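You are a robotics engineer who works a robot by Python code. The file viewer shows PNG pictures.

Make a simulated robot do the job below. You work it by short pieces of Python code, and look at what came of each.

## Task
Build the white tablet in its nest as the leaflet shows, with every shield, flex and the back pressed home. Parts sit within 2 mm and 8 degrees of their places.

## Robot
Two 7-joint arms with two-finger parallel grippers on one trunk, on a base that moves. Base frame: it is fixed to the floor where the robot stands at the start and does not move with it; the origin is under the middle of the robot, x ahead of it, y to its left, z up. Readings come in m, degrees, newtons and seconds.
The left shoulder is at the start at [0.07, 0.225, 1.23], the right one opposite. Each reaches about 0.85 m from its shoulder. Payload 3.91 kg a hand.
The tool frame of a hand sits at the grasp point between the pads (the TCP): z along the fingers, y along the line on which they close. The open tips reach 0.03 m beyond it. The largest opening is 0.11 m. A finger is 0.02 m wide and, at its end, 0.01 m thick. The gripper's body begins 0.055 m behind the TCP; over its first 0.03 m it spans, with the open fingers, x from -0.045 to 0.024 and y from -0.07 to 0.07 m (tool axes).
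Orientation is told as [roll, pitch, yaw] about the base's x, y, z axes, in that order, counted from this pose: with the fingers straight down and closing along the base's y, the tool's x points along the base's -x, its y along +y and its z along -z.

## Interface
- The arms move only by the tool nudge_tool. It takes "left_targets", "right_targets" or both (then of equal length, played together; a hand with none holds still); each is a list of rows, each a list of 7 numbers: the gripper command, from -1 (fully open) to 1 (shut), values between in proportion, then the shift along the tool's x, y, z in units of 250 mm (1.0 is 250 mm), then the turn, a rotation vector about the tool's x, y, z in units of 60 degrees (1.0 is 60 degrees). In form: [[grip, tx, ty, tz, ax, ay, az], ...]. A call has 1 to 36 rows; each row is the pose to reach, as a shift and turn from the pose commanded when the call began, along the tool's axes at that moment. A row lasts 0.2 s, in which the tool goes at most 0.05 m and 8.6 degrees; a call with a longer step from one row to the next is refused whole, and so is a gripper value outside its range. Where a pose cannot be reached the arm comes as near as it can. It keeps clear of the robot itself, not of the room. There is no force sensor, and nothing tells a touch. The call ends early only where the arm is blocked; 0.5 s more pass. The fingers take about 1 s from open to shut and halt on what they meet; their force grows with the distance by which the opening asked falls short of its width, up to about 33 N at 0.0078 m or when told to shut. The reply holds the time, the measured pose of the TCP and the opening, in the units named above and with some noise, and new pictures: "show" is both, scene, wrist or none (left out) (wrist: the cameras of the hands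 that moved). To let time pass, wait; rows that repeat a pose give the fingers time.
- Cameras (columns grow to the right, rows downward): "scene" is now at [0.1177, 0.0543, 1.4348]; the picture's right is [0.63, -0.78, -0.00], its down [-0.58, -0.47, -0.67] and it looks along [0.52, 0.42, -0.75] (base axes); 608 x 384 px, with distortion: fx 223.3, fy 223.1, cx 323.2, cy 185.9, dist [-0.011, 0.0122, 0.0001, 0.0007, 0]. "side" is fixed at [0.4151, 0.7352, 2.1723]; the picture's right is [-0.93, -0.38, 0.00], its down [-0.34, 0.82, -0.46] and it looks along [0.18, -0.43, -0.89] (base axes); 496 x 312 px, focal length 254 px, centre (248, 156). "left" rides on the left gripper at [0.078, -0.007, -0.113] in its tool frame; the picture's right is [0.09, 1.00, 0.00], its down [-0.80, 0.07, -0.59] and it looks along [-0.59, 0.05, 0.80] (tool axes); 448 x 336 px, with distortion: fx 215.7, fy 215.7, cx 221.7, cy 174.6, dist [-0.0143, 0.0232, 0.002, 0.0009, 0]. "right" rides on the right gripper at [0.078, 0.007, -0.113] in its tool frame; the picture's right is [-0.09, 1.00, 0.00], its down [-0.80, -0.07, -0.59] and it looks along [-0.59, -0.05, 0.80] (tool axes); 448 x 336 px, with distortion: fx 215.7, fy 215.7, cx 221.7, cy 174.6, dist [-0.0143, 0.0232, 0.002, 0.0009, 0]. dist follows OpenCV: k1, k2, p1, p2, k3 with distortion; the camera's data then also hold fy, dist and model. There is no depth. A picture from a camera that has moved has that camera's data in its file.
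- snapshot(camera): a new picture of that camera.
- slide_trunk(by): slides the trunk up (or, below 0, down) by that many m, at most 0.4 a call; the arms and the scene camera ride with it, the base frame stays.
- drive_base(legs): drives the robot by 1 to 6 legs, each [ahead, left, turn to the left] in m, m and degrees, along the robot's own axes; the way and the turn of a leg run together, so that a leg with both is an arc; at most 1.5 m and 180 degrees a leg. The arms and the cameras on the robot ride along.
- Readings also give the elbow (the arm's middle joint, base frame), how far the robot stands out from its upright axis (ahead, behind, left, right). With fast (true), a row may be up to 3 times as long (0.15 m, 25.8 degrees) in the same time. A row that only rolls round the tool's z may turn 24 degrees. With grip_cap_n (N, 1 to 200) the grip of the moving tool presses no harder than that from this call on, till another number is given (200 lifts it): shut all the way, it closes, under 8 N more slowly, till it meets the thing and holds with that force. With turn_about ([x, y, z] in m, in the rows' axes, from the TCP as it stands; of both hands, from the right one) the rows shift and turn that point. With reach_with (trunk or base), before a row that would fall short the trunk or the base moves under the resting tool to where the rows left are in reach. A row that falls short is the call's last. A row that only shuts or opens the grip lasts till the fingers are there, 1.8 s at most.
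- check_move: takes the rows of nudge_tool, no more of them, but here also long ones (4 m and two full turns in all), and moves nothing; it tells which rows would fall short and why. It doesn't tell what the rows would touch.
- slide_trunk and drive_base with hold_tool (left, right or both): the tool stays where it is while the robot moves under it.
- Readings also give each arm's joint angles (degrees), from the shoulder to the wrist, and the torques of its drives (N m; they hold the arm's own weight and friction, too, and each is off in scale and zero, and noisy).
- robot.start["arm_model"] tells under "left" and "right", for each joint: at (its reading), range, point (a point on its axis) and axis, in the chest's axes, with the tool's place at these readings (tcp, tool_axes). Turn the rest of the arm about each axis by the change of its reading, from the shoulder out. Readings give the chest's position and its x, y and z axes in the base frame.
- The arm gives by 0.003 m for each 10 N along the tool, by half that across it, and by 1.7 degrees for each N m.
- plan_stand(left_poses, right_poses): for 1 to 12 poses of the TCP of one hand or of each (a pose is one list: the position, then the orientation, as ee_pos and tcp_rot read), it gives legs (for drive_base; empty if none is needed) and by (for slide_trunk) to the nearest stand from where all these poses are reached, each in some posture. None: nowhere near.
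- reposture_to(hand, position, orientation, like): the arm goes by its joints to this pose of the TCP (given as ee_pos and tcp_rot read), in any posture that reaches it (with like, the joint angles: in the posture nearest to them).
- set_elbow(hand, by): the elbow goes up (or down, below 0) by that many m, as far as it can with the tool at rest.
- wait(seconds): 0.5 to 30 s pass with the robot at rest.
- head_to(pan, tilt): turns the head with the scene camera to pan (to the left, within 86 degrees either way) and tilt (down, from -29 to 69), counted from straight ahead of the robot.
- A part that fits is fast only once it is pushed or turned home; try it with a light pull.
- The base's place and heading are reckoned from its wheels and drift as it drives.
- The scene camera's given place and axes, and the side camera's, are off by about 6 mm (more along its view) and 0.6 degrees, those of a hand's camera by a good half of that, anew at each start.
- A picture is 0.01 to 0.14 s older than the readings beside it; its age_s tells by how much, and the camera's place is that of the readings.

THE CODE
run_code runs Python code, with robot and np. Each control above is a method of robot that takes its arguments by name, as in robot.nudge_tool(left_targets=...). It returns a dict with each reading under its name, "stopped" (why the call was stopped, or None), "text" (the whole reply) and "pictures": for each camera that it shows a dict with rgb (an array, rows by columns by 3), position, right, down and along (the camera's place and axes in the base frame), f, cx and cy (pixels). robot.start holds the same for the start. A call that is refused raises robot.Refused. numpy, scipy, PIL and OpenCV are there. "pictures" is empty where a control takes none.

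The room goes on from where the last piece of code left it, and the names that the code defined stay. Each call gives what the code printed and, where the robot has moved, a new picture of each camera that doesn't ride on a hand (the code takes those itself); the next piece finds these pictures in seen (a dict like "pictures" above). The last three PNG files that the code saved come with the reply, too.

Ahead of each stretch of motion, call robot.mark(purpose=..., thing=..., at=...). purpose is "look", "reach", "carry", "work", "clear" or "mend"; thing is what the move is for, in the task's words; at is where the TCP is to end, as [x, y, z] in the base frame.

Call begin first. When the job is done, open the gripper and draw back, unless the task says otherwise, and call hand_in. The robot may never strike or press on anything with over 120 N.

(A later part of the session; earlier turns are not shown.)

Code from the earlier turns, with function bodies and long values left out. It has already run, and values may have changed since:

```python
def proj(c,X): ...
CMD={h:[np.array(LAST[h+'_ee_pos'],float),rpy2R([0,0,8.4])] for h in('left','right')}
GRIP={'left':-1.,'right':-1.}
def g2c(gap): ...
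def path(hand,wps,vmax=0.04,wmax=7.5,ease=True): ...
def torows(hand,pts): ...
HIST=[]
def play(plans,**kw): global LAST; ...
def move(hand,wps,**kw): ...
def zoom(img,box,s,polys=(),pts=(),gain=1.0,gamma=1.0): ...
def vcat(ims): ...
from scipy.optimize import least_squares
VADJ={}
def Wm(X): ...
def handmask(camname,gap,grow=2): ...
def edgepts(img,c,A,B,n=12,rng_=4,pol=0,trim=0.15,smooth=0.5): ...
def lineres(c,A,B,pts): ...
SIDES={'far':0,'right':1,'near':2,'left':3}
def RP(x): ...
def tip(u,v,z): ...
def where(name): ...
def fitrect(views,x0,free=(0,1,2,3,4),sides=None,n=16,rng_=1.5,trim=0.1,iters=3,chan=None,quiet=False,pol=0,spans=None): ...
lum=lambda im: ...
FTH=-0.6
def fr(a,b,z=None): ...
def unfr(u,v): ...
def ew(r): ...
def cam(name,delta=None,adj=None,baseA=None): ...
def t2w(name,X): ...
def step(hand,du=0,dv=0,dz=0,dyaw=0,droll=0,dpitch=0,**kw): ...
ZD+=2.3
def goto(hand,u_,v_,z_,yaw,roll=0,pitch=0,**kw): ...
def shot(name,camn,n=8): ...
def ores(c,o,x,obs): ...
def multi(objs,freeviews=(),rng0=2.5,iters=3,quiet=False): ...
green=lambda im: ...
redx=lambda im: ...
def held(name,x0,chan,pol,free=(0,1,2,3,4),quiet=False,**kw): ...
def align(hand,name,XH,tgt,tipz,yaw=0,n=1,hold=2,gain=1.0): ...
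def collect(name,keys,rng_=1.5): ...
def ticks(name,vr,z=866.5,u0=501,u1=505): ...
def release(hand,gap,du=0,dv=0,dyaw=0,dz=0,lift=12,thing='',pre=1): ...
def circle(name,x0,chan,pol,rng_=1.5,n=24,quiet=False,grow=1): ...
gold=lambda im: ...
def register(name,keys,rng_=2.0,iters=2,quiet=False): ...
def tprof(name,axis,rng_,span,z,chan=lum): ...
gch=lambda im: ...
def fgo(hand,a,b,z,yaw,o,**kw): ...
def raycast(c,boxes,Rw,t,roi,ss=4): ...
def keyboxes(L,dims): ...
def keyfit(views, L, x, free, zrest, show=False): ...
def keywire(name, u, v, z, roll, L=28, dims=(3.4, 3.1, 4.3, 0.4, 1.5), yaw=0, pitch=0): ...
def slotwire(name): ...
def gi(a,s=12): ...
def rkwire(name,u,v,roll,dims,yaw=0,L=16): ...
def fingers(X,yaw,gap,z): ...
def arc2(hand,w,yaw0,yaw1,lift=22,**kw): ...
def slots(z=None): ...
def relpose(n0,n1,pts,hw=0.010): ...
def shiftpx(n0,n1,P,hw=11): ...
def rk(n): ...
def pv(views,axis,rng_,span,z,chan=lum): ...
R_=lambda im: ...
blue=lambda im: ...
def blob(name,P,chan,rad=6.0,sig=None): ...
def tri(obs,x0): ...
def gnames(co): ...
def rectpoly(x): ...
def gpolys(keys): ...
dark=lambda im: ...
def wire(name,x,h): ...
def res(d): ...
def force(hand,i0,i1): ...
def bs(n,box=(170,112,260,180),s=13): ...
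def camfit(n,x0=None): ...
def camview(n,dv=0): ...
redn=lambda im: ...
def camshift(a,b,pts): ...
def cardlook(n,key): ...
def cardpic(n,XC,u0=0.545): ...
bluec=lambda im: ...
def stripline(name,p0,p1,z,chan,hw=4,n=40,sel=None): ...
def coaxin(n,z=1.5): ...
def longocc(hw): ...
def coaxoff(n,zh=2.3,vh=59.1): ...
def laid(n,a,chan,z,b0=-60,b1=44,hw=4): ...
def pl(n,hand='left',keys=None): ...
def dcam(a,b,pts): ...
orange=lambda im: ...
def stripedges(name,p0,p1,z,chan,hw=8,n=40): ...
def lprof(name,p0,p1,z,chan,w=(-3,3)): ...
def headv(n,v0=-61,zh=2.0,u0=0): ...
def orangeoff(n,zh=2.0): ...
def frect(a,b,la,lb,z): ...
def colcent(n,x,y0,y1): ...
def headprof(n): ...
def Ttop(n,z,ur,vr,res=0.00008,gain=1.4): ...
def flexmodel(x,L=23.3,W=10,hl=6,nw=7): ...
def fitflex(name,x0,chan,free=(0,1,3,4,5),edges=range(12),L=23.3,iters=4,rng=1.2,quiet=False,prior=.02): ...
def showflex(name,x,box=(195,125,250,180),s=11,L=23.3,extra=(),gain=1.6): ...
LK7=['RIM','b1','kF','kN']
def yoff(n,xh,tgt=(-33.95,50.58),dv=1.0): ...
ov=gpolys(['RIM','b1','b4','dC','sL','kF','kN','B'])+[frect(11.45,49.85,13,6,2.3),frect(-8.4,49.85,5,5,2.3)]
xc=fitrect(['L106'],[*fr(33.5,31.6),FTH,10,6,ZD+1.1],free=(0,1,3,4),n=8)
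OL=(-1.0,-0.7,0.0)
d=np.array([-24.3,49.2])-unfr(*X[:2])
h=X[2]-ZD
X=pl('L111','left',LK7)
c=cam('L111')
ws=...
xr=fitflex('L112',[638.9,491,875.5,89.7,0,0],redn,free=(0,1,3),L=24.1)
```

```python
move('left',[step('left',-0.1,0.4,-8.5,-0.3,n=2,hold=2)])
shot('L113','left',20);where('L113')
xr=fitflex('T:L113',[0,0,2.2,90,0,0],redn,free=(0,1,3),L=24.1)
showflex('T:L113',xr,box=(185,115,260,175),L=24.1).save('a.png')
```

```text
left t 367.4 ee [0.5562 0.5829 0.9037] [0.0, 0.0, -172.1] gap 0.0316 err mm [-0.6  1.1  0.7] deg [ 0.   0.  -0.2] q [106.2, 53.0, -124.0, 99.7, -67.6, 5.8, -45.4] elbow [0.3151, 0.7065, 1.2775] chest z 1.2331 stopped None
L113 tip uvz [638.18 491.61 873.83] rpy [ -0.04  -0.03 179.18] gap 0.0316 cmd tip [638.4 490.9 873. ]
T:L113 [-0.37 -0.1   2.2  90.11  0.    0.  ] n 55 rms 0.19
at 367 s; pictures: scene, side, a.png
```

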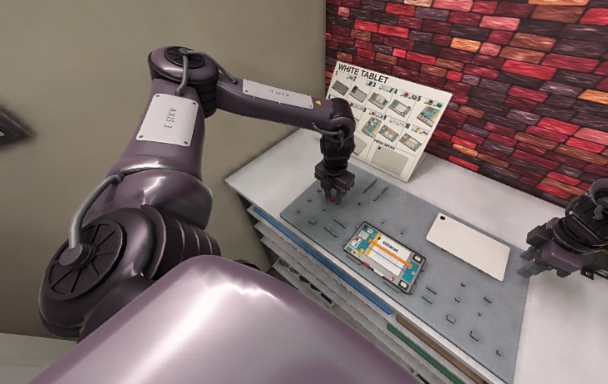

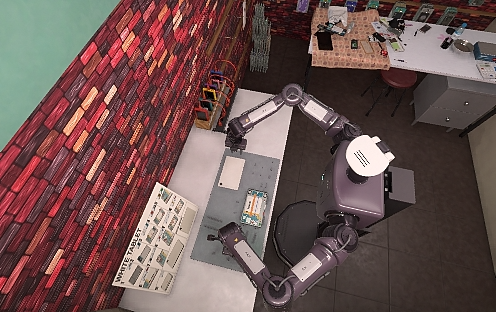

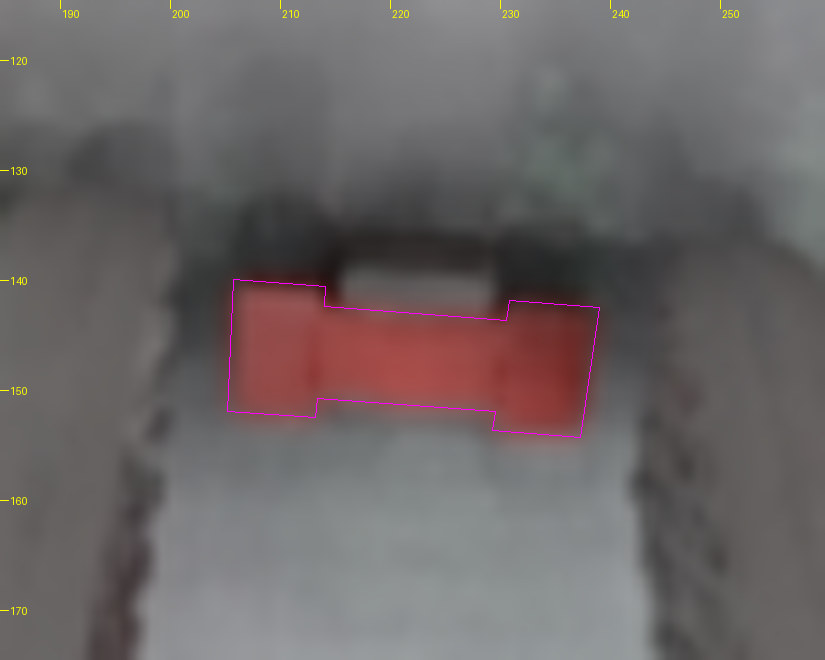

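```python
move('left',[step('left',0,0,-0.4,g=g2c(0.0222),gnow=True,hold=5)],grip_cap_n=6)
shot('L114','left',20);where('L114')
xr2=fitflex('T:L114',xr,redn,free=(0,1,3,4,5),L=24.1)
showflex('T:L114',xr2,box=(185,115,260,175),L=24.1).save('a.png')
```

```text
left t 369.4 ee [0.5589 0.5808 0.9028] [0.1, -0.1, -171.9] gap 0.0237 err mm [ 2.1 -1.   0.2] deg [-0.11  0.08  0.  ] q [106.0, 52.7, -124.0, 99.3, -67.5, 6.1, -45.5] elbow [0.3164, 0.7061, 1.2736] chest z 1.2331 stopped None
L114 tip uvz [639.85 489.72 872.82] rpy [  0.07  -0.15 179.28] gap 0.0237 cmd tip [638.4 490.9 872.6]
T:L114 [-1.44 -0.23  2.2  88.58  2.71 -2.33] n 57 rms 0.19
at 369 s; pictures: scene, side, a.png
```

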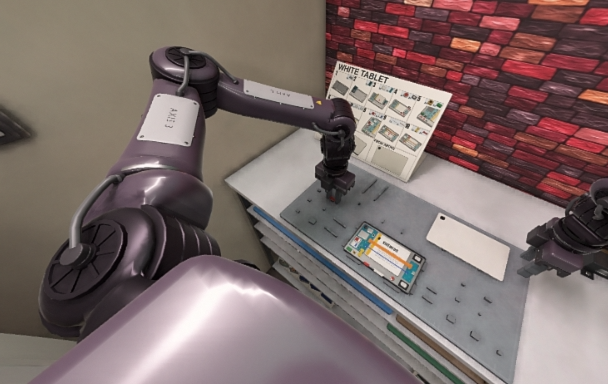

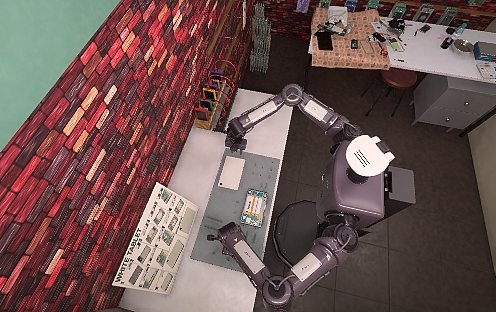

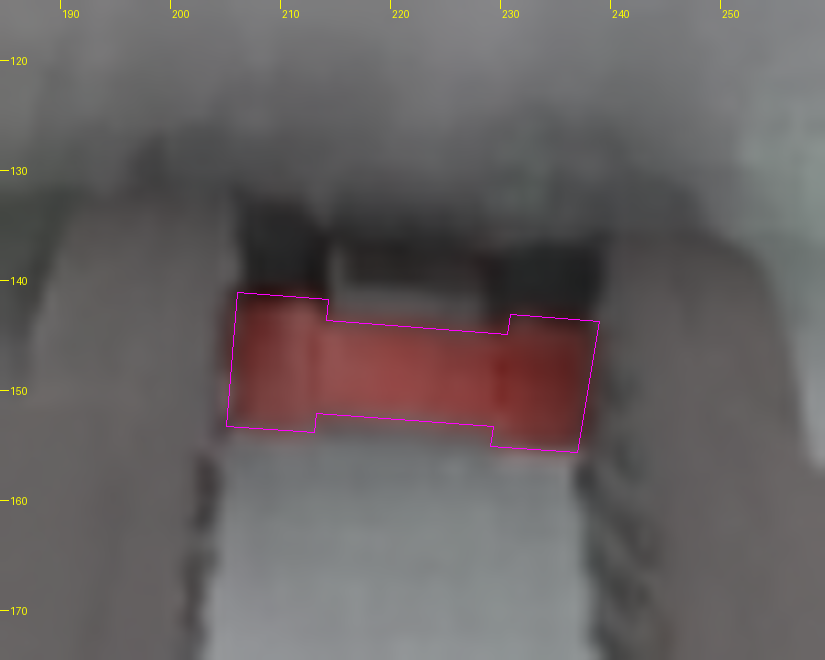

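```python
OL=(-0.8,-0.8,0.3)
robot.mark(purpose='carry',thing='red flex',at=[float(x) for x in tip(*fr(34.7,41),ZD+1.8)])
ws=[step('left',0,0,12,n=2),step('left',-3,-12,20,n=1),dict(fgo('left',36,52,16,-180,OL),v=0.04),fgo('left',34.7,41,6.5,-180,OL,n=2,hold=2)]
move('left',ws)
iF=len(HIST)-1
LK8=['RIM','kF','kN','sL','B']
X=pl('L115','left',LK8)
xr3=fitflex('T:L115',[-1.2,-.2,2.6,90,0,0],redn,free=(0,1,3),L=24.1)
RT=np.array([33.47,40.77])
def roff(n,xh):
    P=t2w(n,[xh[:3]])[0];yaw=where(n)[1][2];yaw=(yaw+45)%90-45
    print('offset',(unfr(*P[:2])-RT).round(2),'z %.2f'%(P[2]-ZD),'yaw %.2f'%(yaw+xh[3]-90-FTH))
roff('L115',xr3)
YF=flexmodel([*fr(-33.95,50.58),ZD+2.3,FTH,0,0])/1e3
ov=gpolys(['RIM','b1','sL','kF','kN','B'])+[frect(11.45,49.85,13,6,2.3),frect(-8.4,49.85,5,5,2.3),RP(xc),YF]
c=cam('L115');zoom(c['rgbf'],(150,100,290,215),7,polys=[proj(c,Wm(p)) for p in ov],gain=1.3,gamma=.9).save('a.png')
```

```text
left t 372.5 ee [0.5533 0.4039 0.9094] [0.1, -0.1, -172.0] gap 0.0237 err mm [ 1.8 -0.  -0.2] deg [-0.11  0.08 -0.17] q [99.6, 31.6, -113.9, 104.8, -69.7, 3.1, -18.4] elbow [0.3991, 0.6295, 1.2768] chest z 1.2358 stopped None
L115 adj [-1.13  2.07 -1.76] [-1.18 -0.02 -0.06] edges 6 rms 0.33 B.r -0.60
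L115 tip uvz [606.65 317.52 877.71] rpy [  1.25  -0.32 179.1 ] gap 0.0237 cmd tip [606.28 315.88 879.57]
[-0.37 -1.64  1.86] frame [34.27 41.84] 4.94 force [0. 0. 0.]
T:L115 [-1.11 -0.24  2.6  90.45  0.    0.  ] n 50 rms 0.27
L115 tip uvz [606.65 317.52 877.71] rpy [  1.25  -0.32 179.1 ] gap 0.0237 cmd tip [606.28 315.88 879.57]
offset [-0.3   0.89] z 7.55 yaw 0.08
at 372 s; pictures: scene, side, a.png
```

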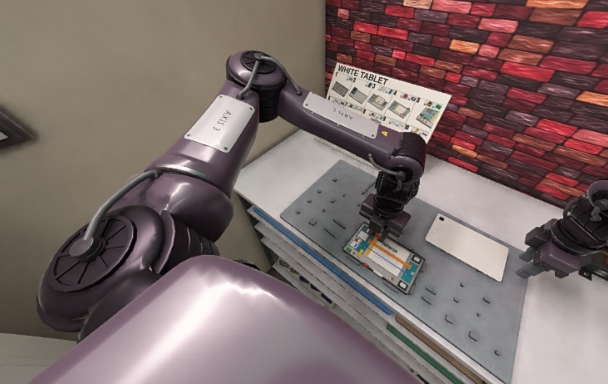

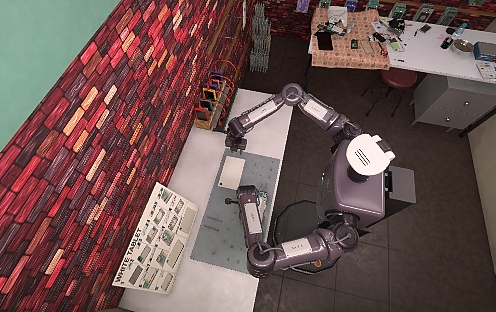

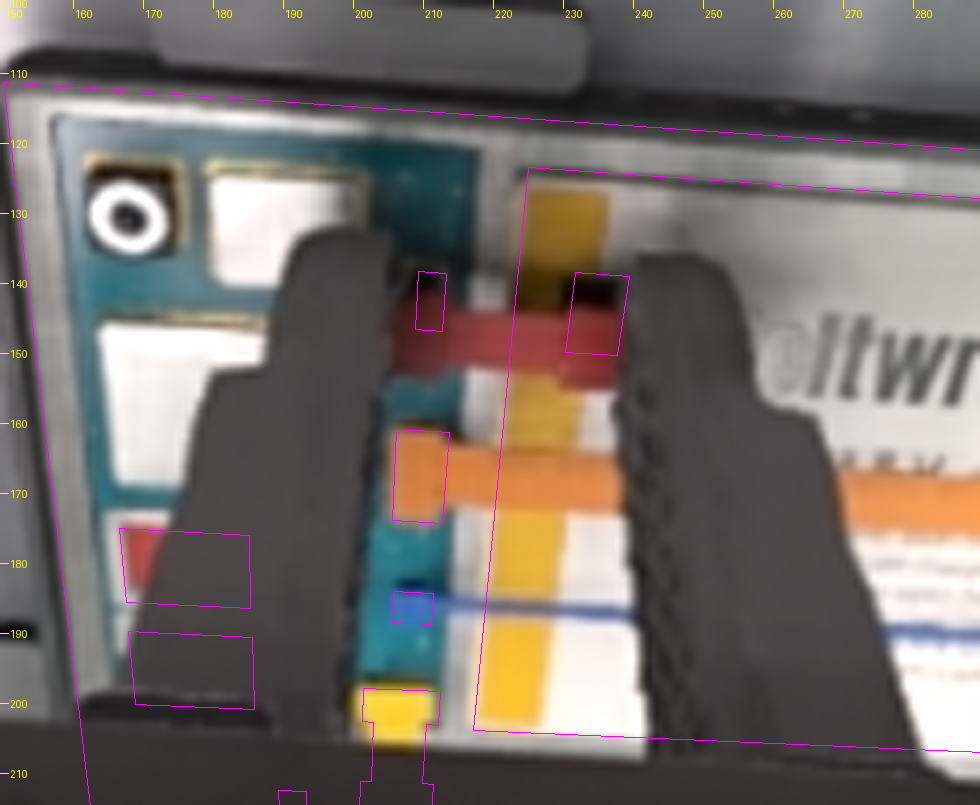

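```python
move('left',[step('left',-0.4,-0.4,-4.5,n=2,hold=3)])
shot('L116','left',20);where('L116');print(force('left',iF,-1))
def localreg(n,feats,rot=(-0.15,0,-0.28)):
    """feats: list of (rect6, chan, pol, sides); solve a shift of the camera only"""
    VADJ[n]=np.r_[np.zeros(3),np.radians(rot)]
    for it in range(3):
        c=cam(n);m=handmask(c['cam'],c['gap'],1);data=[]
        for x,chan,pol,sides in feats:
            C=Wm(RP(x));img=c['rgbf'] if chan is None else chan(c['rgbf'])
            for sn in sides:
                i=SIDES[sn];q=proj(c,[C[i],C[i+1],C[:4].mean(0)]);d=q[1]-q[0];sg=np.sign(np.array([-d[1],d[0]])@(q[2]-q[0]))
                pts,st=edgepts(img,c,C[i],C[i+1],10,2.0 if it==0 else 1.0,trim=.2,pol=pol*sg)
                ij=np.round(pts).astype(int);ok=(ij[:,0]>1)&(ij[:,0]<446)&(ij[:,1]>2)&(ij[:,1]<334);ok[ok]&=m[ij[ok,1],ij[ok,0]]==0;ok&=st>1.5
                if ok.sum()>1:data.append((C[i],C[i+1],pts[ok],sn))
        v0=VADJ[n].copy()
        def res(y,split=False):
            cc=cam(n,None,np.r_[y/1e3,v0[3:]]);r=[lineres(cc,a,b,p) for a,b,p,_ in data]
            return r if split else np.r_[np.concatenate(r),y*0.3]
        s=least_squares(res,v0[:3]*1e3,loss='cauchy',f_scale=.4);VADJ[n]=np.r_[s.x/1e3,v0[3:]]
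    print(n,'shift',s.x.round(2),' '.join('%s%.2f'%(d[3][0],np.median(r)) for d,r in zip(data,res(s.x,True))))
    X,r=where(n);print(unfr(*X[:2]).round(2),round(X[2]-ZD,2))
R6=lambda a,b,la,lb,z:[*fr(a,b),FTH,la,lb,ZD+z]
FE=[(R6(11.4,49.85,13,6,2.3),orange,1,['near','left']),(R6(11.45,25,9,30,1.95),orange,1,['near']),(R6(-8.4,49.85,5,5,2.3),bluec,1,['left']),(R6(-25.3,50.6,6,10,2.3),gold,1,['left','right']),(R6(1.1,0.36,107.5,185.42,4.3),None,0,['left']),(R6(11.45,-20,9,40,1.95),orange,1,['near'])]
localreg('L116',FE)
xr4=fitflex('T:L116',xr3,redn,free=(0,1,3),L=24.1);roff('L116',xr4)
c=cam('L116');zoom(c['rgbf'],(150,100,290,215),7,polys=[proj(c,Wm(p)) for p in ov+[flexmodel([*fr(*RT),ZD+4.2,90+FTH,0,0],24.1)/1e3]],gain=1.3,gamma=.9).save('a.png')
```

```text
left t 373.6 ee [0.5518 0.4023 0.905 ] [0.1, -0.1, -171.9] gap 0.0237 err mm [ 0.6 -1.2 -0.1] deg [-0.11  0.08 -0.07] q [99.1, 31.4, -114.1, 104.5, -69.3, 2.7, -18.4] elbow [0.404, 0.6313, 1.2721] chest z 1.2358 stopped None
L116 tip uvz [606.54 313.91 874.72] rpy [  0.11  -0.19 179.26] gap 0.0237 cmd tip [605.88 315.48 875.07]
[ 0.5 -1.1 -1.7]
L116 shift [-1.06  1.49 -1.25] n-0.28 n0.20 r-0.05 l-0.03 n0.16
L116 tip uvz [605.7  315.47 873.48] rpy [  0.25  -0.21 178.98] gap 0.0237 cmd tip [605.88 315.48 875.07]
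[33.34 39.78] 0.71
T:L116 [-1.11 -0.22  2.6  90.41  0.    0.  ] n 52 rms 0.27
L116 tip uvz [605.7  315.47 873.48] rpy [  0.25  -0.21 178.98] gap 0.0237 cmd tip [605.88 315.48 875.07]
offset [-1.23 -1.19] z 3.32 yaw -0.08
at 374 s; pictures: scene, side, a.png
```

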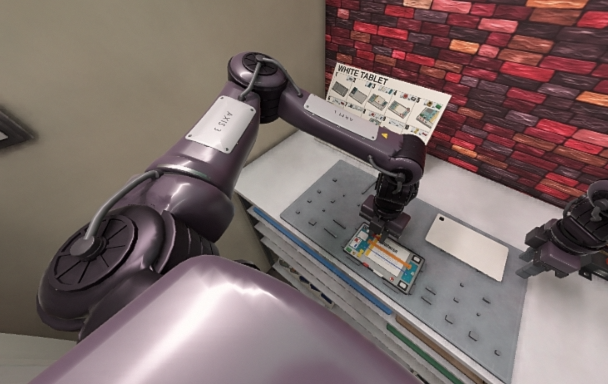

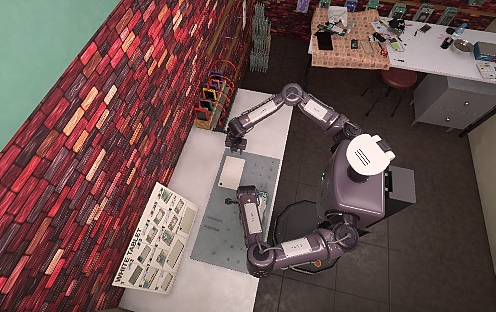

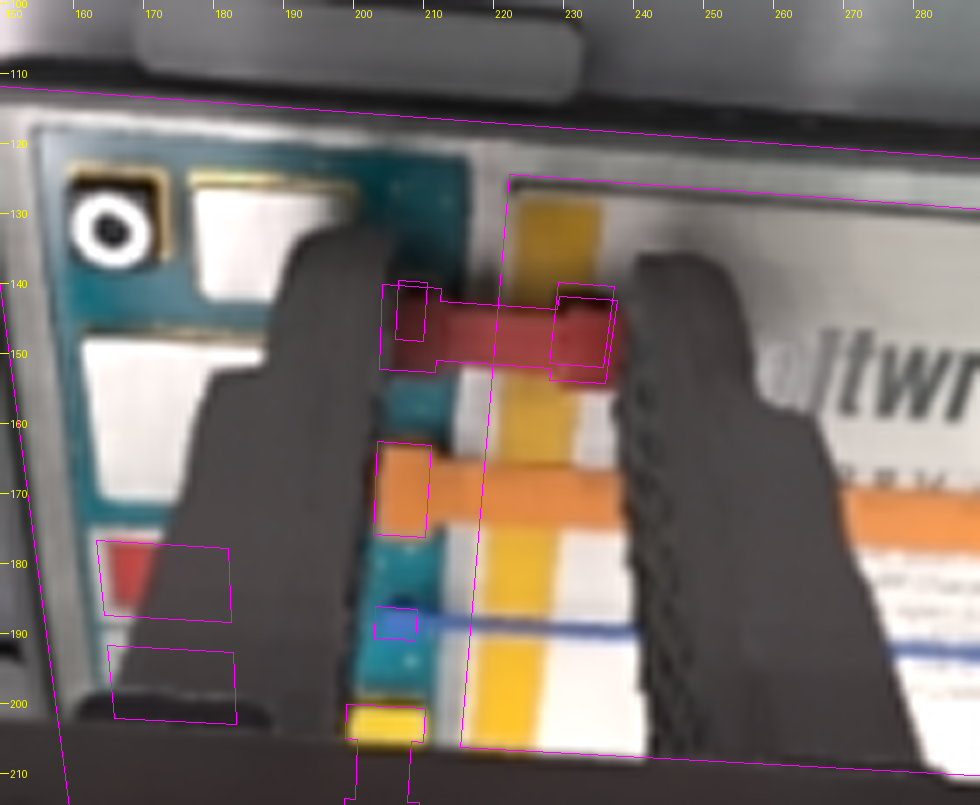

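```python
move('left',[step('left',0.5,0.8,-0.3,n=1,hold=2),step('left',0.5,0.8,-0.3,g=g2c(0.029),gnow=True,hold=4)])
shot('L117','left',20);where('L117');print(force('left',iF,-1))
localreg('L117',FE)
x9=fitflex('L117',[*fr(*RT),ZD+2.6,90+FTH,0,0],redn,free=(0,1,3),L=24.1);print((unfr(*x9[:2])-RT).round(2))
c=cam('L117');vcat([zoom(c['rgbf'],(170,120,270,185),9,polys=[proj(c,Wm(p)) for p in ov+[flexmodel([*fr(*RT),ZD+2.6,90+FTH,0,0],24.1)/1e3]],gain=1.3,gamma=.9),zoom(c['rgbf'],(170,120,270,185),9,gain=1.5,gamma=.8)]).save('a.png')
```

```text
left t 375.7 ee [0.5518 0.4029 0.9056] [0.1, -0.1, -172.0] gap 0.0285 err mm [ 0.2 -1.5  0.8] deg [-0.11  0.08 -0.17] q [99.1, 31.7, -114.1, 104.7, -69.3, 2.7, -18.5] elbow [0.4018, 0.63, 1.2729] chest z 1.2358 stopped None
L117 tip uvz [606.14 315.58 875.32] rpy [  0.11  -0.19 179.21] gap 0.0285 cmd tip [606.38 316.28 874.77]
[ 1.5 -1.3 -2.2]
L117 shift [-1.49  1.33 -2.56] n-0.18 l0.14 n0.21 l0.56 l-0.17 r0.44 l-0.11 n0.19
L117 tip uvz [604.86 317.05 872.77] rpy [  0.26  -0.21 178.93] gap 0.0285 cmd tip [606.38 316.28 874.77]
[32.48 41.35] 0.0
L117 [604.99 316.95 875.37  88.09   0.     0.  ] n 50 rms 0.45
[-0.86  0.48]
at 376 s; pictures: scene, side, a.png
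```

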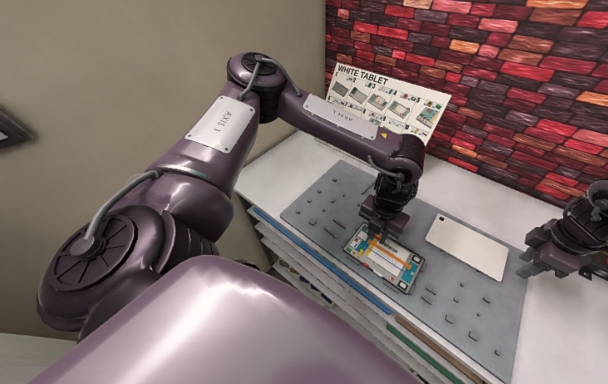

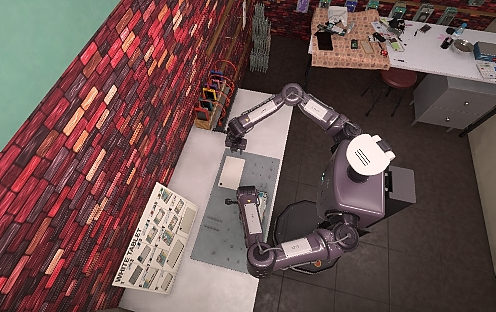

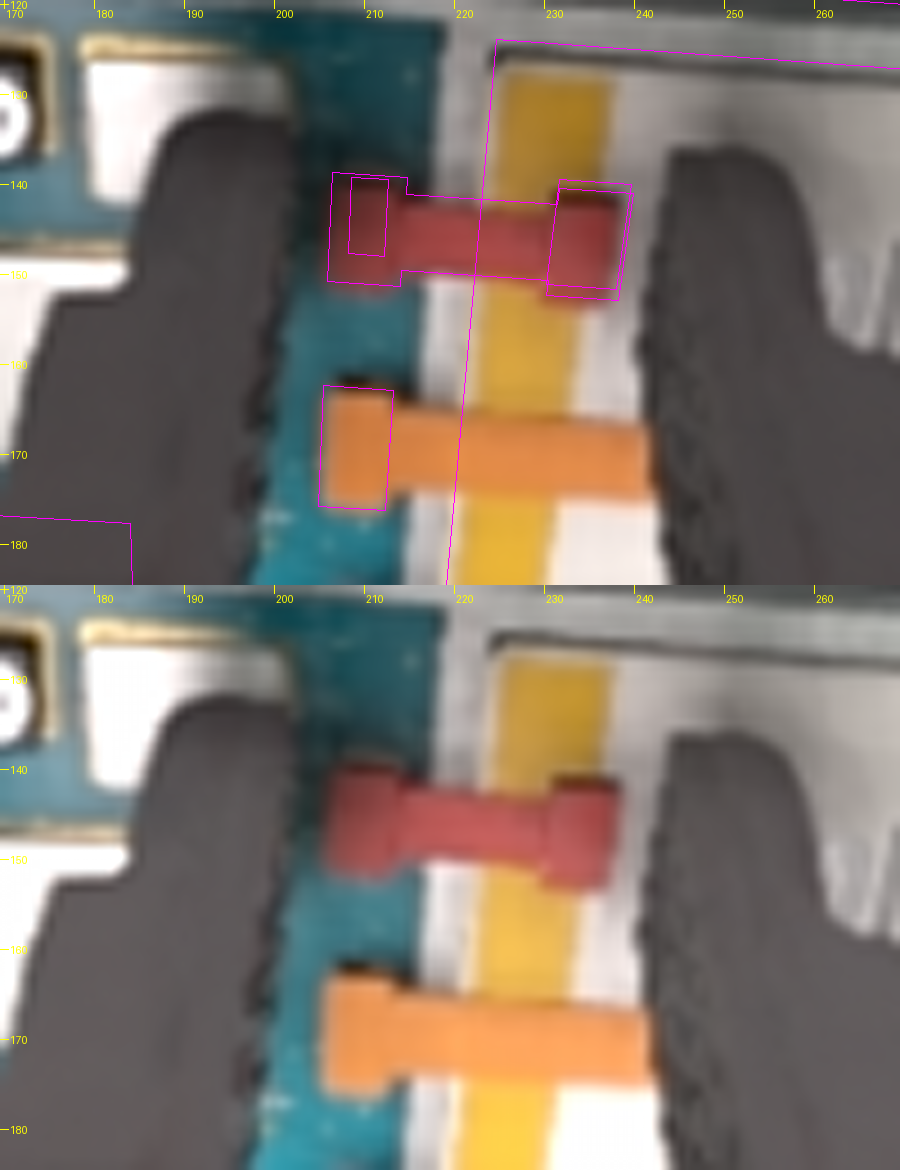

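```python
OL=(-0.3,-0.9,0.2)
robot.mark(purpose='work',thing='red flex, board-side head',at=[float(x) for x in tip(*fr(33.2,51),ZD+2.3)])
move('left',[step('left',0,0,7,n=2),fgo('left',33.2,51,8.5,-180,OL,g=1.0,n=3,hold=2)],grip_cap_n=8)
iF=len(HIST)-1
move('left',[step('left',0,0,-4.8,n=2),step('left',0,0,-14.4,n=4,hold=3)])
shot('L118','left',16);X,r=where('L118');print(unfr(*X[:2]),X[2]-ZD,force('left',iF,-1))
c=cam('L118');zoom(c['rgbf'],(150,100,290,215),7,polys=[proj(c,Wm(p)) for p in ov],gain=1.3,gamma=.9).save('a.png')
```

```text
left t 377.6 ee [0.5492 0.4142 0.9112] [-0.2, -0.1, -172.1] gap 0.0102 err mm [ 0.1  0.6 -0.3] deg [ 0.18  0.13 -0.27] q [100.0, 33.3, -114.0, 105.9, -70.1, 2.9, -19.1] elbow [0.3984, 0.6372, 1.2743] chest z 1.2358 stopped None
left t 379.5 ee [0.5493 0.4143 0.9047] [0.3, 0.2, -172.3] gap 0.0001 err mm [0.2 0.7 7.6] deg [-0.27 -0.24 -0.47] q [100.0, 33.1, -115.4, 105.4, -68.3, 2.7, -19.5] elbow [0.3963, 0.6383, 1.2763] chest z 1.2352 stopped None
L118 tip uvz [606.11 325.75 875.02] rpy [  0.35   0.22 179.14] gap 0.0001 cmd tip [605.37 325.79 867.07]
[33.65088564 50.06126021] 2.2548945104455242 [  1.1  -1.7 -15.5]
at 380 s; pictures: scene, side, a.png
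```

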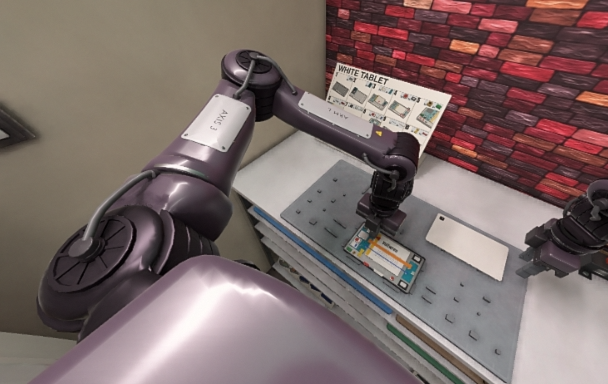

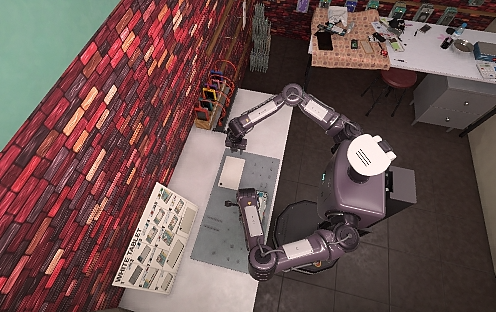

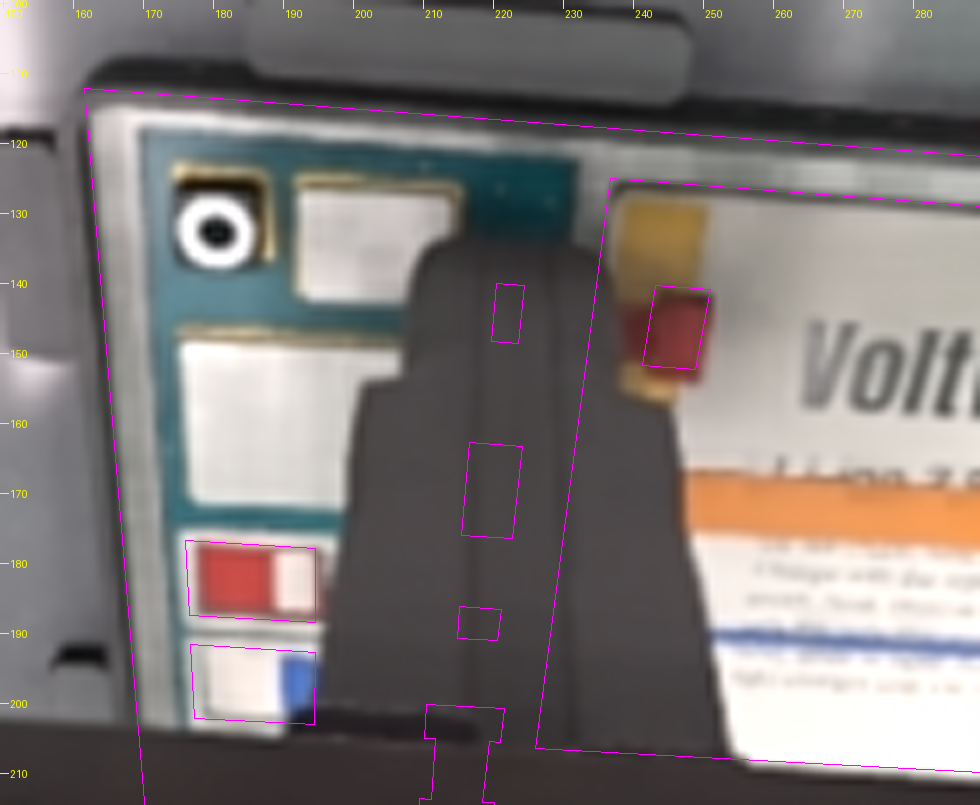

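```python
move('left',[step('left',0,0,-2.5,n=2,hold=1)]);print(force('left',iF,-1))
robot.mark(purpose='work',thing='red flex, battery-side head',at=[float(x) for x in tip(*fr(33.4,30.5),ZD+2.5)])
move('left',[step('left',0,0,14,n=3),step('left',0,-10,16,n=1),step('left',0,-19.8,14.5,n=1),step('left',0,-19.8,11,n=1),step('left',0,-19.8,0.3,n=5,hold=3)])
shot('L119','left',16);X,r=where('L119');print(unfr(*X[:2]),X[2]-ZD,force('left',iF,-1))
c=cam('L119');zoom(c['rgbf'],(130,100,270,215),7,polys=[proj(c,Wm(p)) for p in ov+[flexmodel([*fr(*RT),ZD+2.3,90+FTH,0,0],24.1)/1e3]],gain=1.3,gamma=.9).save('a.png')
zoom(cam('R78')['rgbf'],(140,125,310,205),7).save('b.png')
```

```text
left t 383.6 ee [0.5496 0.4142 0.9045] [0.3, 0.2, -172.3] gap 0.0001 err mm [0.5 0.6 9.9] deg [-0.27 -0.24 -0.47] q [100.0, 33.0, -115.4, 105.1, -68.2, 2.7, -19.6] elbow [0.3981, 0.6374, 1.2734] chest z 1.2366 stopped None
[  2.1  -2.5 -19.8]
left t 386.5 ee [0.5525 0.3941 0.9053] [0.3, 0.3, -172.3] gap 0.0001 err mm [ 0.4  0.1 10.4] deg [-0.26 -0.34 -0.47] q [99.1, 29.8, -114.0, 103.8, -68.9, 2.8, -17.5] elbow [0.4052, 0.6214, 1.2738] chest z 1.2365 stopped None
L119 tip uvz [606.02 305.56 875.45] rpy [  0.24   0.31 179.09] gap 0.0001 cmd tip [605.37 305.99 864.87]
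[33.74627361 29.87014662] 2.6860704911300672 [  2.3  -0.8 -22.9]
at 387 s; pictures: scene, side, a.png, b.png
```

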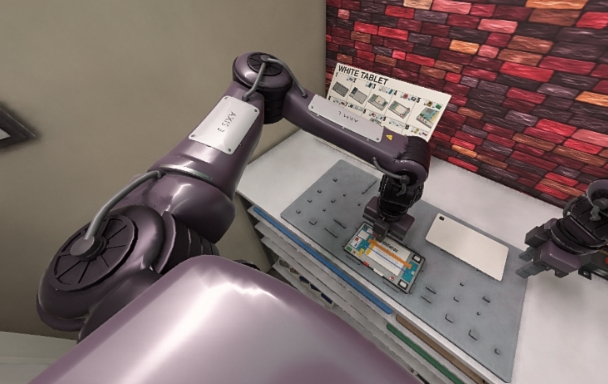

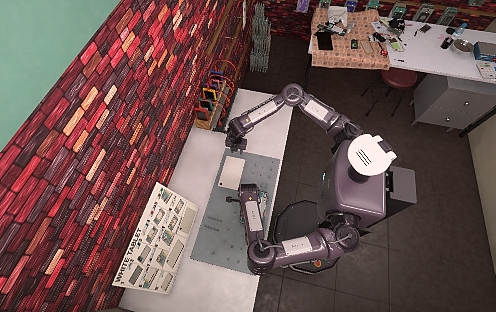

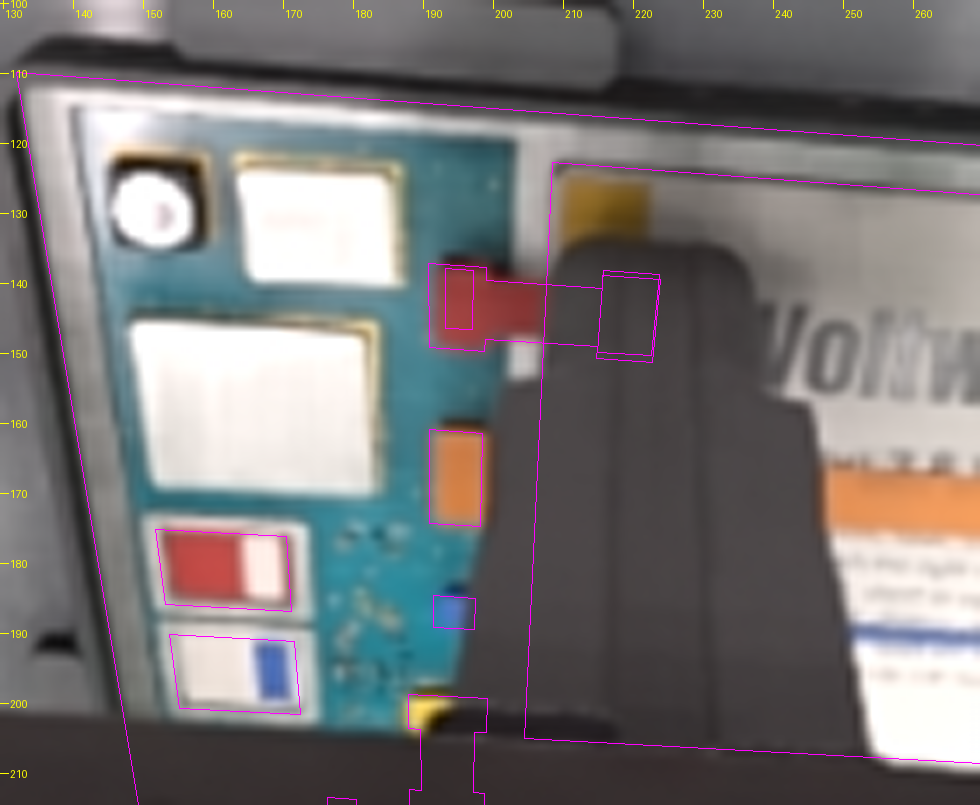

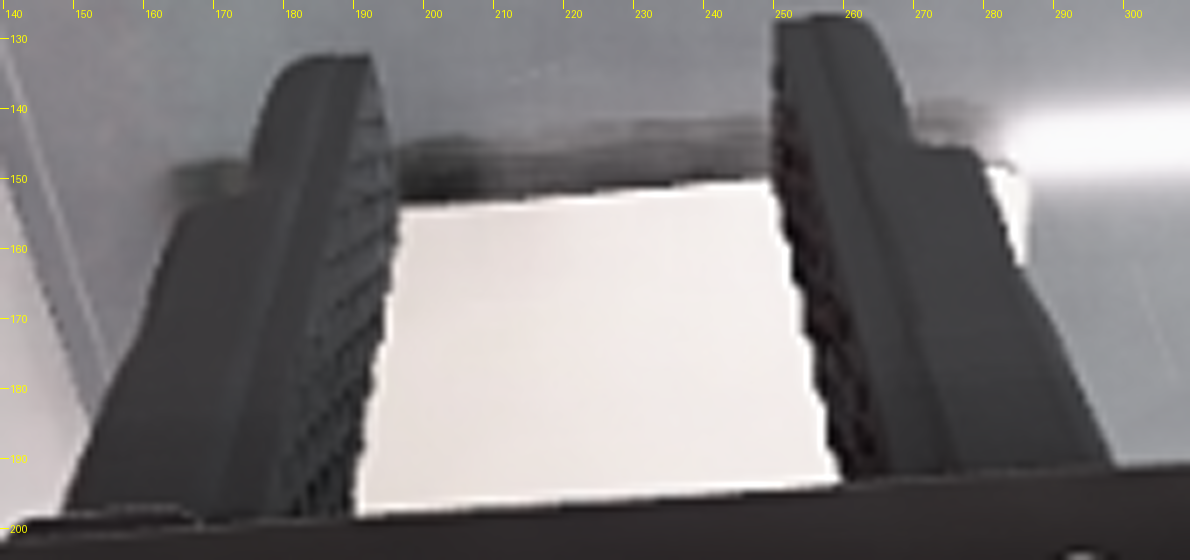

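```python
views=['R56','R78','R36','R37','R38','L23','L24','L25']
for z0 in(875.5,877.5):
    xb=fitrect(views,[738.5,110.5,-0.3,112.5,190,z0],free=(0,1,2,3,4,5),n=30,rng_=2.0,chan=lum,pol=1,trim=.08)
ims=[]
for n in('R56','R37','L24'):
    c=cam(n);ims.append(zoom(c['rgbf'],(0,0,448,230),1.5,polys=[proj(c,Wm(np.concatenate([np.linspace(a,b,12) for a,b in zip(RP(xb)[:-1],RP(xb)[1:])])))]))
vcat(ims).save('a.png')
c=cam('R56');zoom(c['rgbf'],(100,172,150,205),18).save('b.png')
```

```text
[738.51, 110.63, 0.36, 112.01, 190.35, 877.04] R56.f:30 0.14/0.08 R56.r:5 0.30/0.08 R56.n:18 -0.10/0.07 R56.l:14 0.02/0.11 R78.r:13 -0.15/0.14 R36.r:30 -0.02/0.08 R36.n:14 -0.38/0.16 R37.r:30 -0.22/0.08 R37.n:14 0.52/0.17 R38.r:30 0.25/0.10 R38.n:14 0.61/0.18 L23.f:12 -0.11/0.05 L23.n:9 0.00/0.05 L23.l:30 0.05/0.14 L24.f:11 -0.11/0.02 L24.n:9 0.05/0.12 L24.l:30 -0.40/0.13 L25.f:12 -0.30/0.04 L25.n:7 -0.14/0.09 L25.l:30 0.11/0.09
[738.51, 110.63, 0.36, 112.01, 190.35, 877.04] R56.f:30 0.14/0.08 R56.r:5 0.30/0.08 R56.n:18 -0.10/0.07 R56.l:14 0.02/0.11 R78.r:13 -0.15/0.14 R36.r:30 -0.02/0.08 R36.n:14 -0.38/0.16 R37.r:30 -0.22/0.08 R37.n:14 0.52/0.17 R38.r:30 0.25/0.10 R38.n:14 0.61/0.18 L23.f:12 -0.11/0.05 L23.n:9 0.00/0.05 L23.l:30 0.05/0.14 L24.f:11 -0.11/0.02 L24.n:9 0.05/0.12 L24.l:30 -0.40/0.13 L25.f:12 -0.30/0.04 L25.n:7 -0.14/0.09 L25.l:30 0.11/0.09
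at 387 s; pictures: a.png, b.png
```

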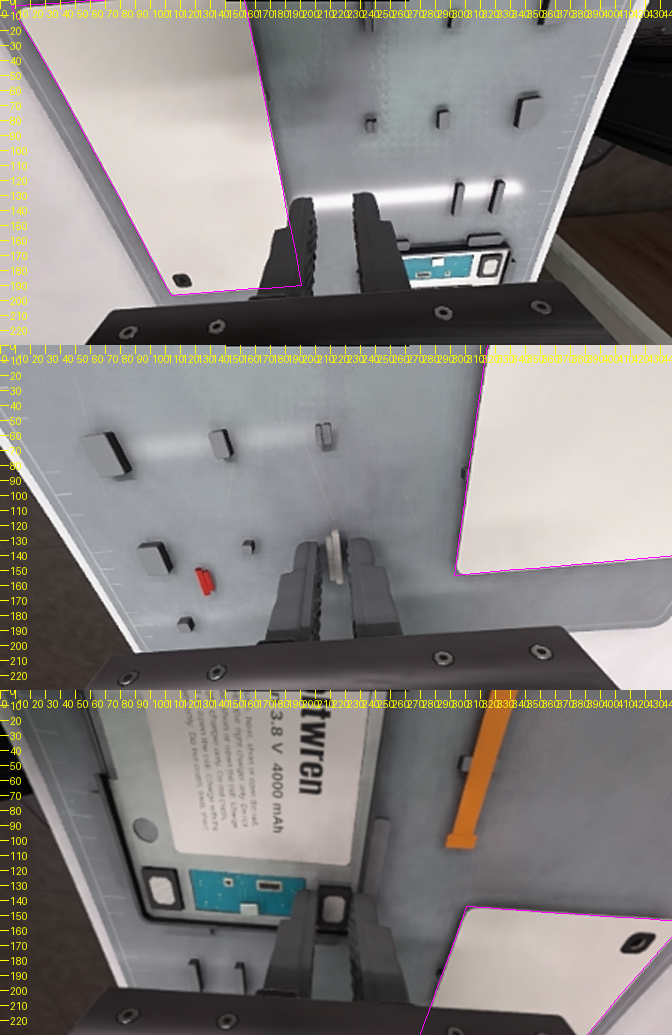

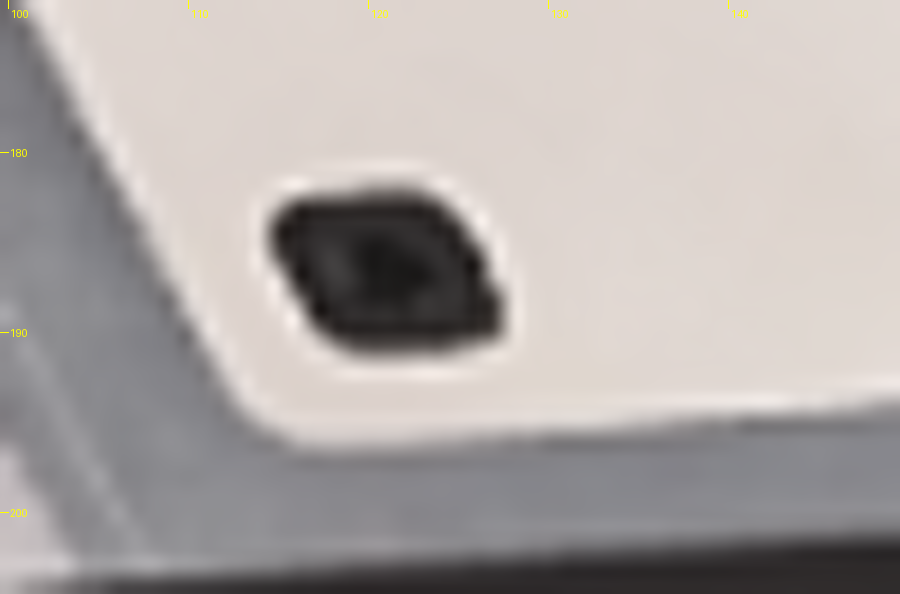

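```python
BC=np.array([738.5,110.6]);BY=0.36;FC=fr(1.1,0.36);print(FC)
def endpose(hand,ctr,yaw,d,z,o=(0,0,0),**kw):
    """fingertip centre d mm from the back's centre along its length"""
    s=1 if hand=='left' else -1;e=np.array([-np.sin(np.radians(yaw)),np.cos(np.radians(yaw))]);p=ctr+s*d*e
    return goto(hand,p[0]+o[0],p[1]+o[1],z+o[2],yaw-90*s,**kw)
OLb=(-0.3,-0.3,0);ORb=(1.2,4.0,-0.3)
def both_check(wl,wr):
    a=path('left',wl);b=path('right',wr);n=max(len(a),len(b));a+=[a[-1]]*(n-len(a));b+=[b[-1]]*(n-len(b))
    idx=np.unique(np.linspace(0,n-1,min(n,36)).round().astype(int))
    print(n,robot.check_move(left_targets=torows('left',[a[i] for i in idx]),right_targets=torows('right',[b[i] for i in idx]))['text'])
wl=[step('left',0,0,35,n=2),endpose('left',BC,BY,115,900,OLb,n=12),endpose('left',BC,BY,102,873,OLb,n=3),endpose('left',BC,BY,102,898,OLb,n=3),endpose('left',FC,FTH,102,898,OLb,n=10),endpose('left',FC,FTH,102,875,OLb,n=3)]
wr=[step('right',0,0,0,n=2),endpose('right',BC,BY,115,900,ORb,n=12),endpose('right',BC,BY,102,873,ORb,n=3),endpose('right',BC,BY,102,898,ORb,n=3),endpose('right',FC,FTH,102,898,ORb,n=10),endpose('right',FC,FTH,102,875,ORb,n=3)]
both_check(wl,wr)
c=cam('L24');zoom(c['rgbf'],(270,130,380,210),10).save('a.png')
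```

```text
[573.10330007 276.34975555]
34 every row is in reach
at 390 s; pictures: scene, side, a.png
```

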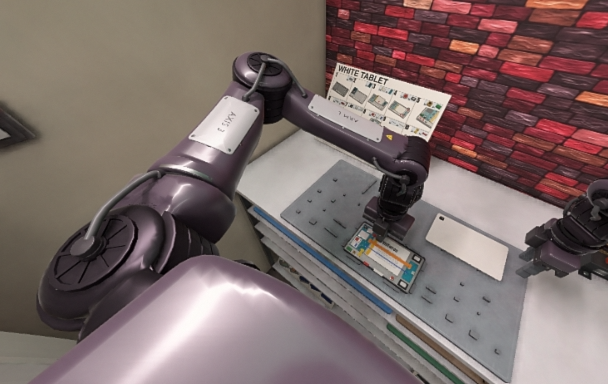

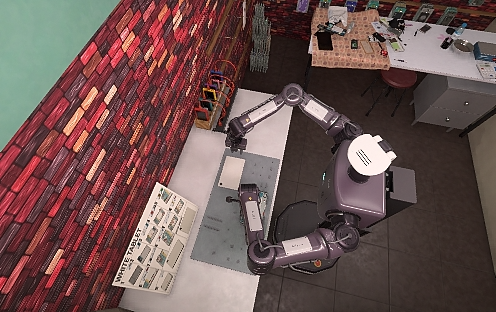

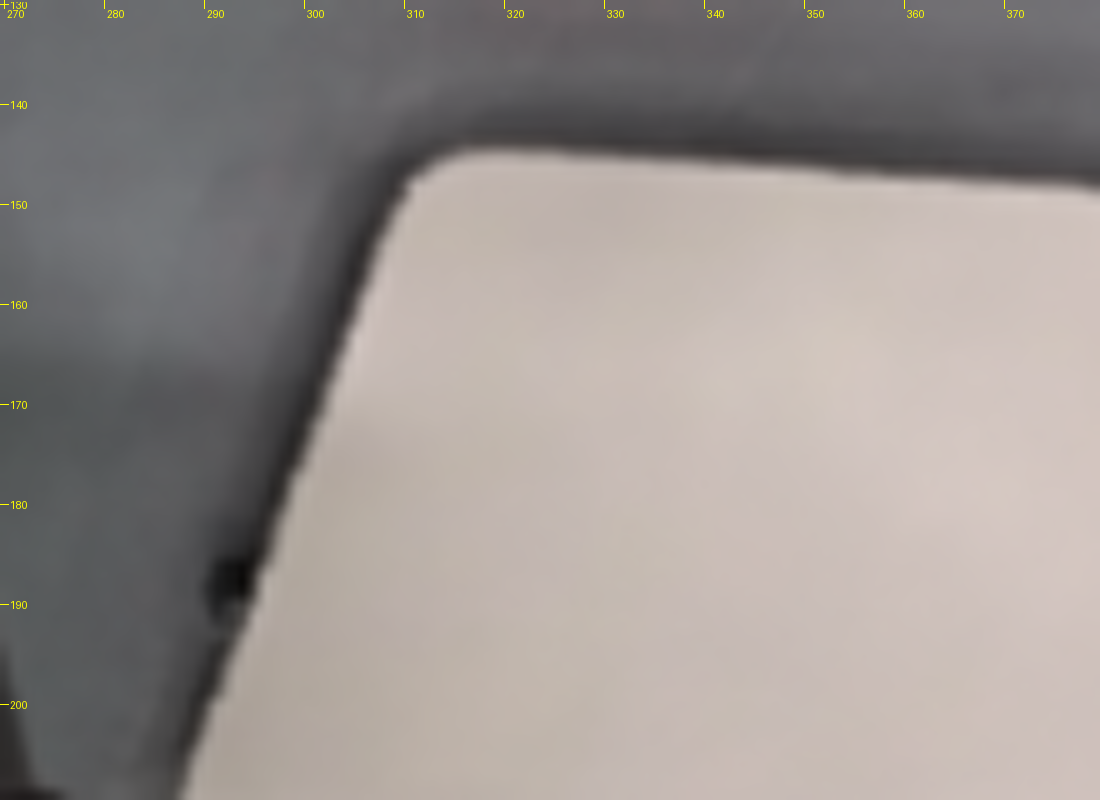

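```python
robot.mark(purpose='reach',thing='back (both hands, at its short ends)',at=[float(x) for x in tip(737.8,220.6,873)])
g24=g2c(0.024)
wl=[step('left',0,0,15,n=2),step('left',4,-2,34,5,n=1),endpose('left',BC,BY,112,896,OLb,g=g24,n=11),endpose('left',BC,BY,110,884,OLb,n=2,hold=2)]
a=path('left',wl);b=path('right',[endpose('right',BC,BY,110,884,ORb,g=g24,n=5,hold=2)])
b=[(CMD['right'][0],CMD['right'][1],GRIP['right'])]*(len(a)-len(b))+b
play({'left':a,'right':b})
shot('L120','left',20);shot('R79','right',20);where('L120');where('R79')
xb2=fitrect(['L120','R79','R56','R78','L23','L25','R36'],xb,free=(0,1,2,3,4,5),n=30,rng_=2.0,chan=lum,pol=1,trim=.08)
def rpoly(c,x): 
    P=RP(x);return proj(c,Wm(np.concatenate([np.linspace(a,b,12) for a,b in zip(P[:-1],P[1:])])))
vcat([zoom(cam(n)['rgbf'],(130,110,320,205),6,polys=[rpoly(cam(n),xb2)]) for n in('L120','R79')]).save('a.png')
```

```text
left t 394.8 ee [0.6965 0.3288 0.9157] [0.0, 0.2, -80.8] gap 0.0241 err mm [ 0.8 -0.5  1.7] deg [0.2  0.03 0.14] q [94.7, 2.2, -113.1, 57.2, -72.9, 15.8, 57.3] elbow [0.46, 0.4871, 1.2535] chest z 1.2363 stopped None
right t 394.8 ee [0.7305 0.1112 0.9138] [0.3, -0.1, 99.0] gap 0.0242 err mm [-0.7 -5.3  0.1] deg [ 0.05  0.31 -0.06] q [103.4, 23.8, -126.6, 73.0, -63.1, 20.5, 49.3] elbow [0.5153, -0.0562, 1.2919] chest z 1.2363 stopped None
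L120 tip uvz [737.52 219.94 885.42] rpy [  0.02   0.19 -89.6 ] gap 0.0241 cmd tip [737.51 220.3  884.  ]
R79 tip uvz [738.8   -0.75 883.29] rpy [ 0.38 -0.1  90.39] gap 0.0242 cmd tip [740.39   4.6  883.7 ]
[738.44, 110.52, 0.32, 112.13, 190.28, 876.97] L120.n:2 0.56/0.01 L120.l:7 1.09/0.26 R79.r:7 -0.44/0.06 R79.n:1 0.33/0.00 R56.f:30 0.10/0.04 R56.r:5 0.38/0.08 R56.n:18 0.08/0.07 R56.l:14 -0.10/0.11 R78.r:13 -0.06/0.10 L23.f:12 -0.14/0.04 L23.n:9 0.11/0.03 L23.l:30 -0.05/0.14 L25.f:12 -0.33/0.04 L25.n:7 -0.02/0.10 L25.l:30 0.02/0.08 R36.r:30 0.03/0.08 R36.n:14 -0.14/0.16
at 395 s; pictures: scene, side, a.png
```

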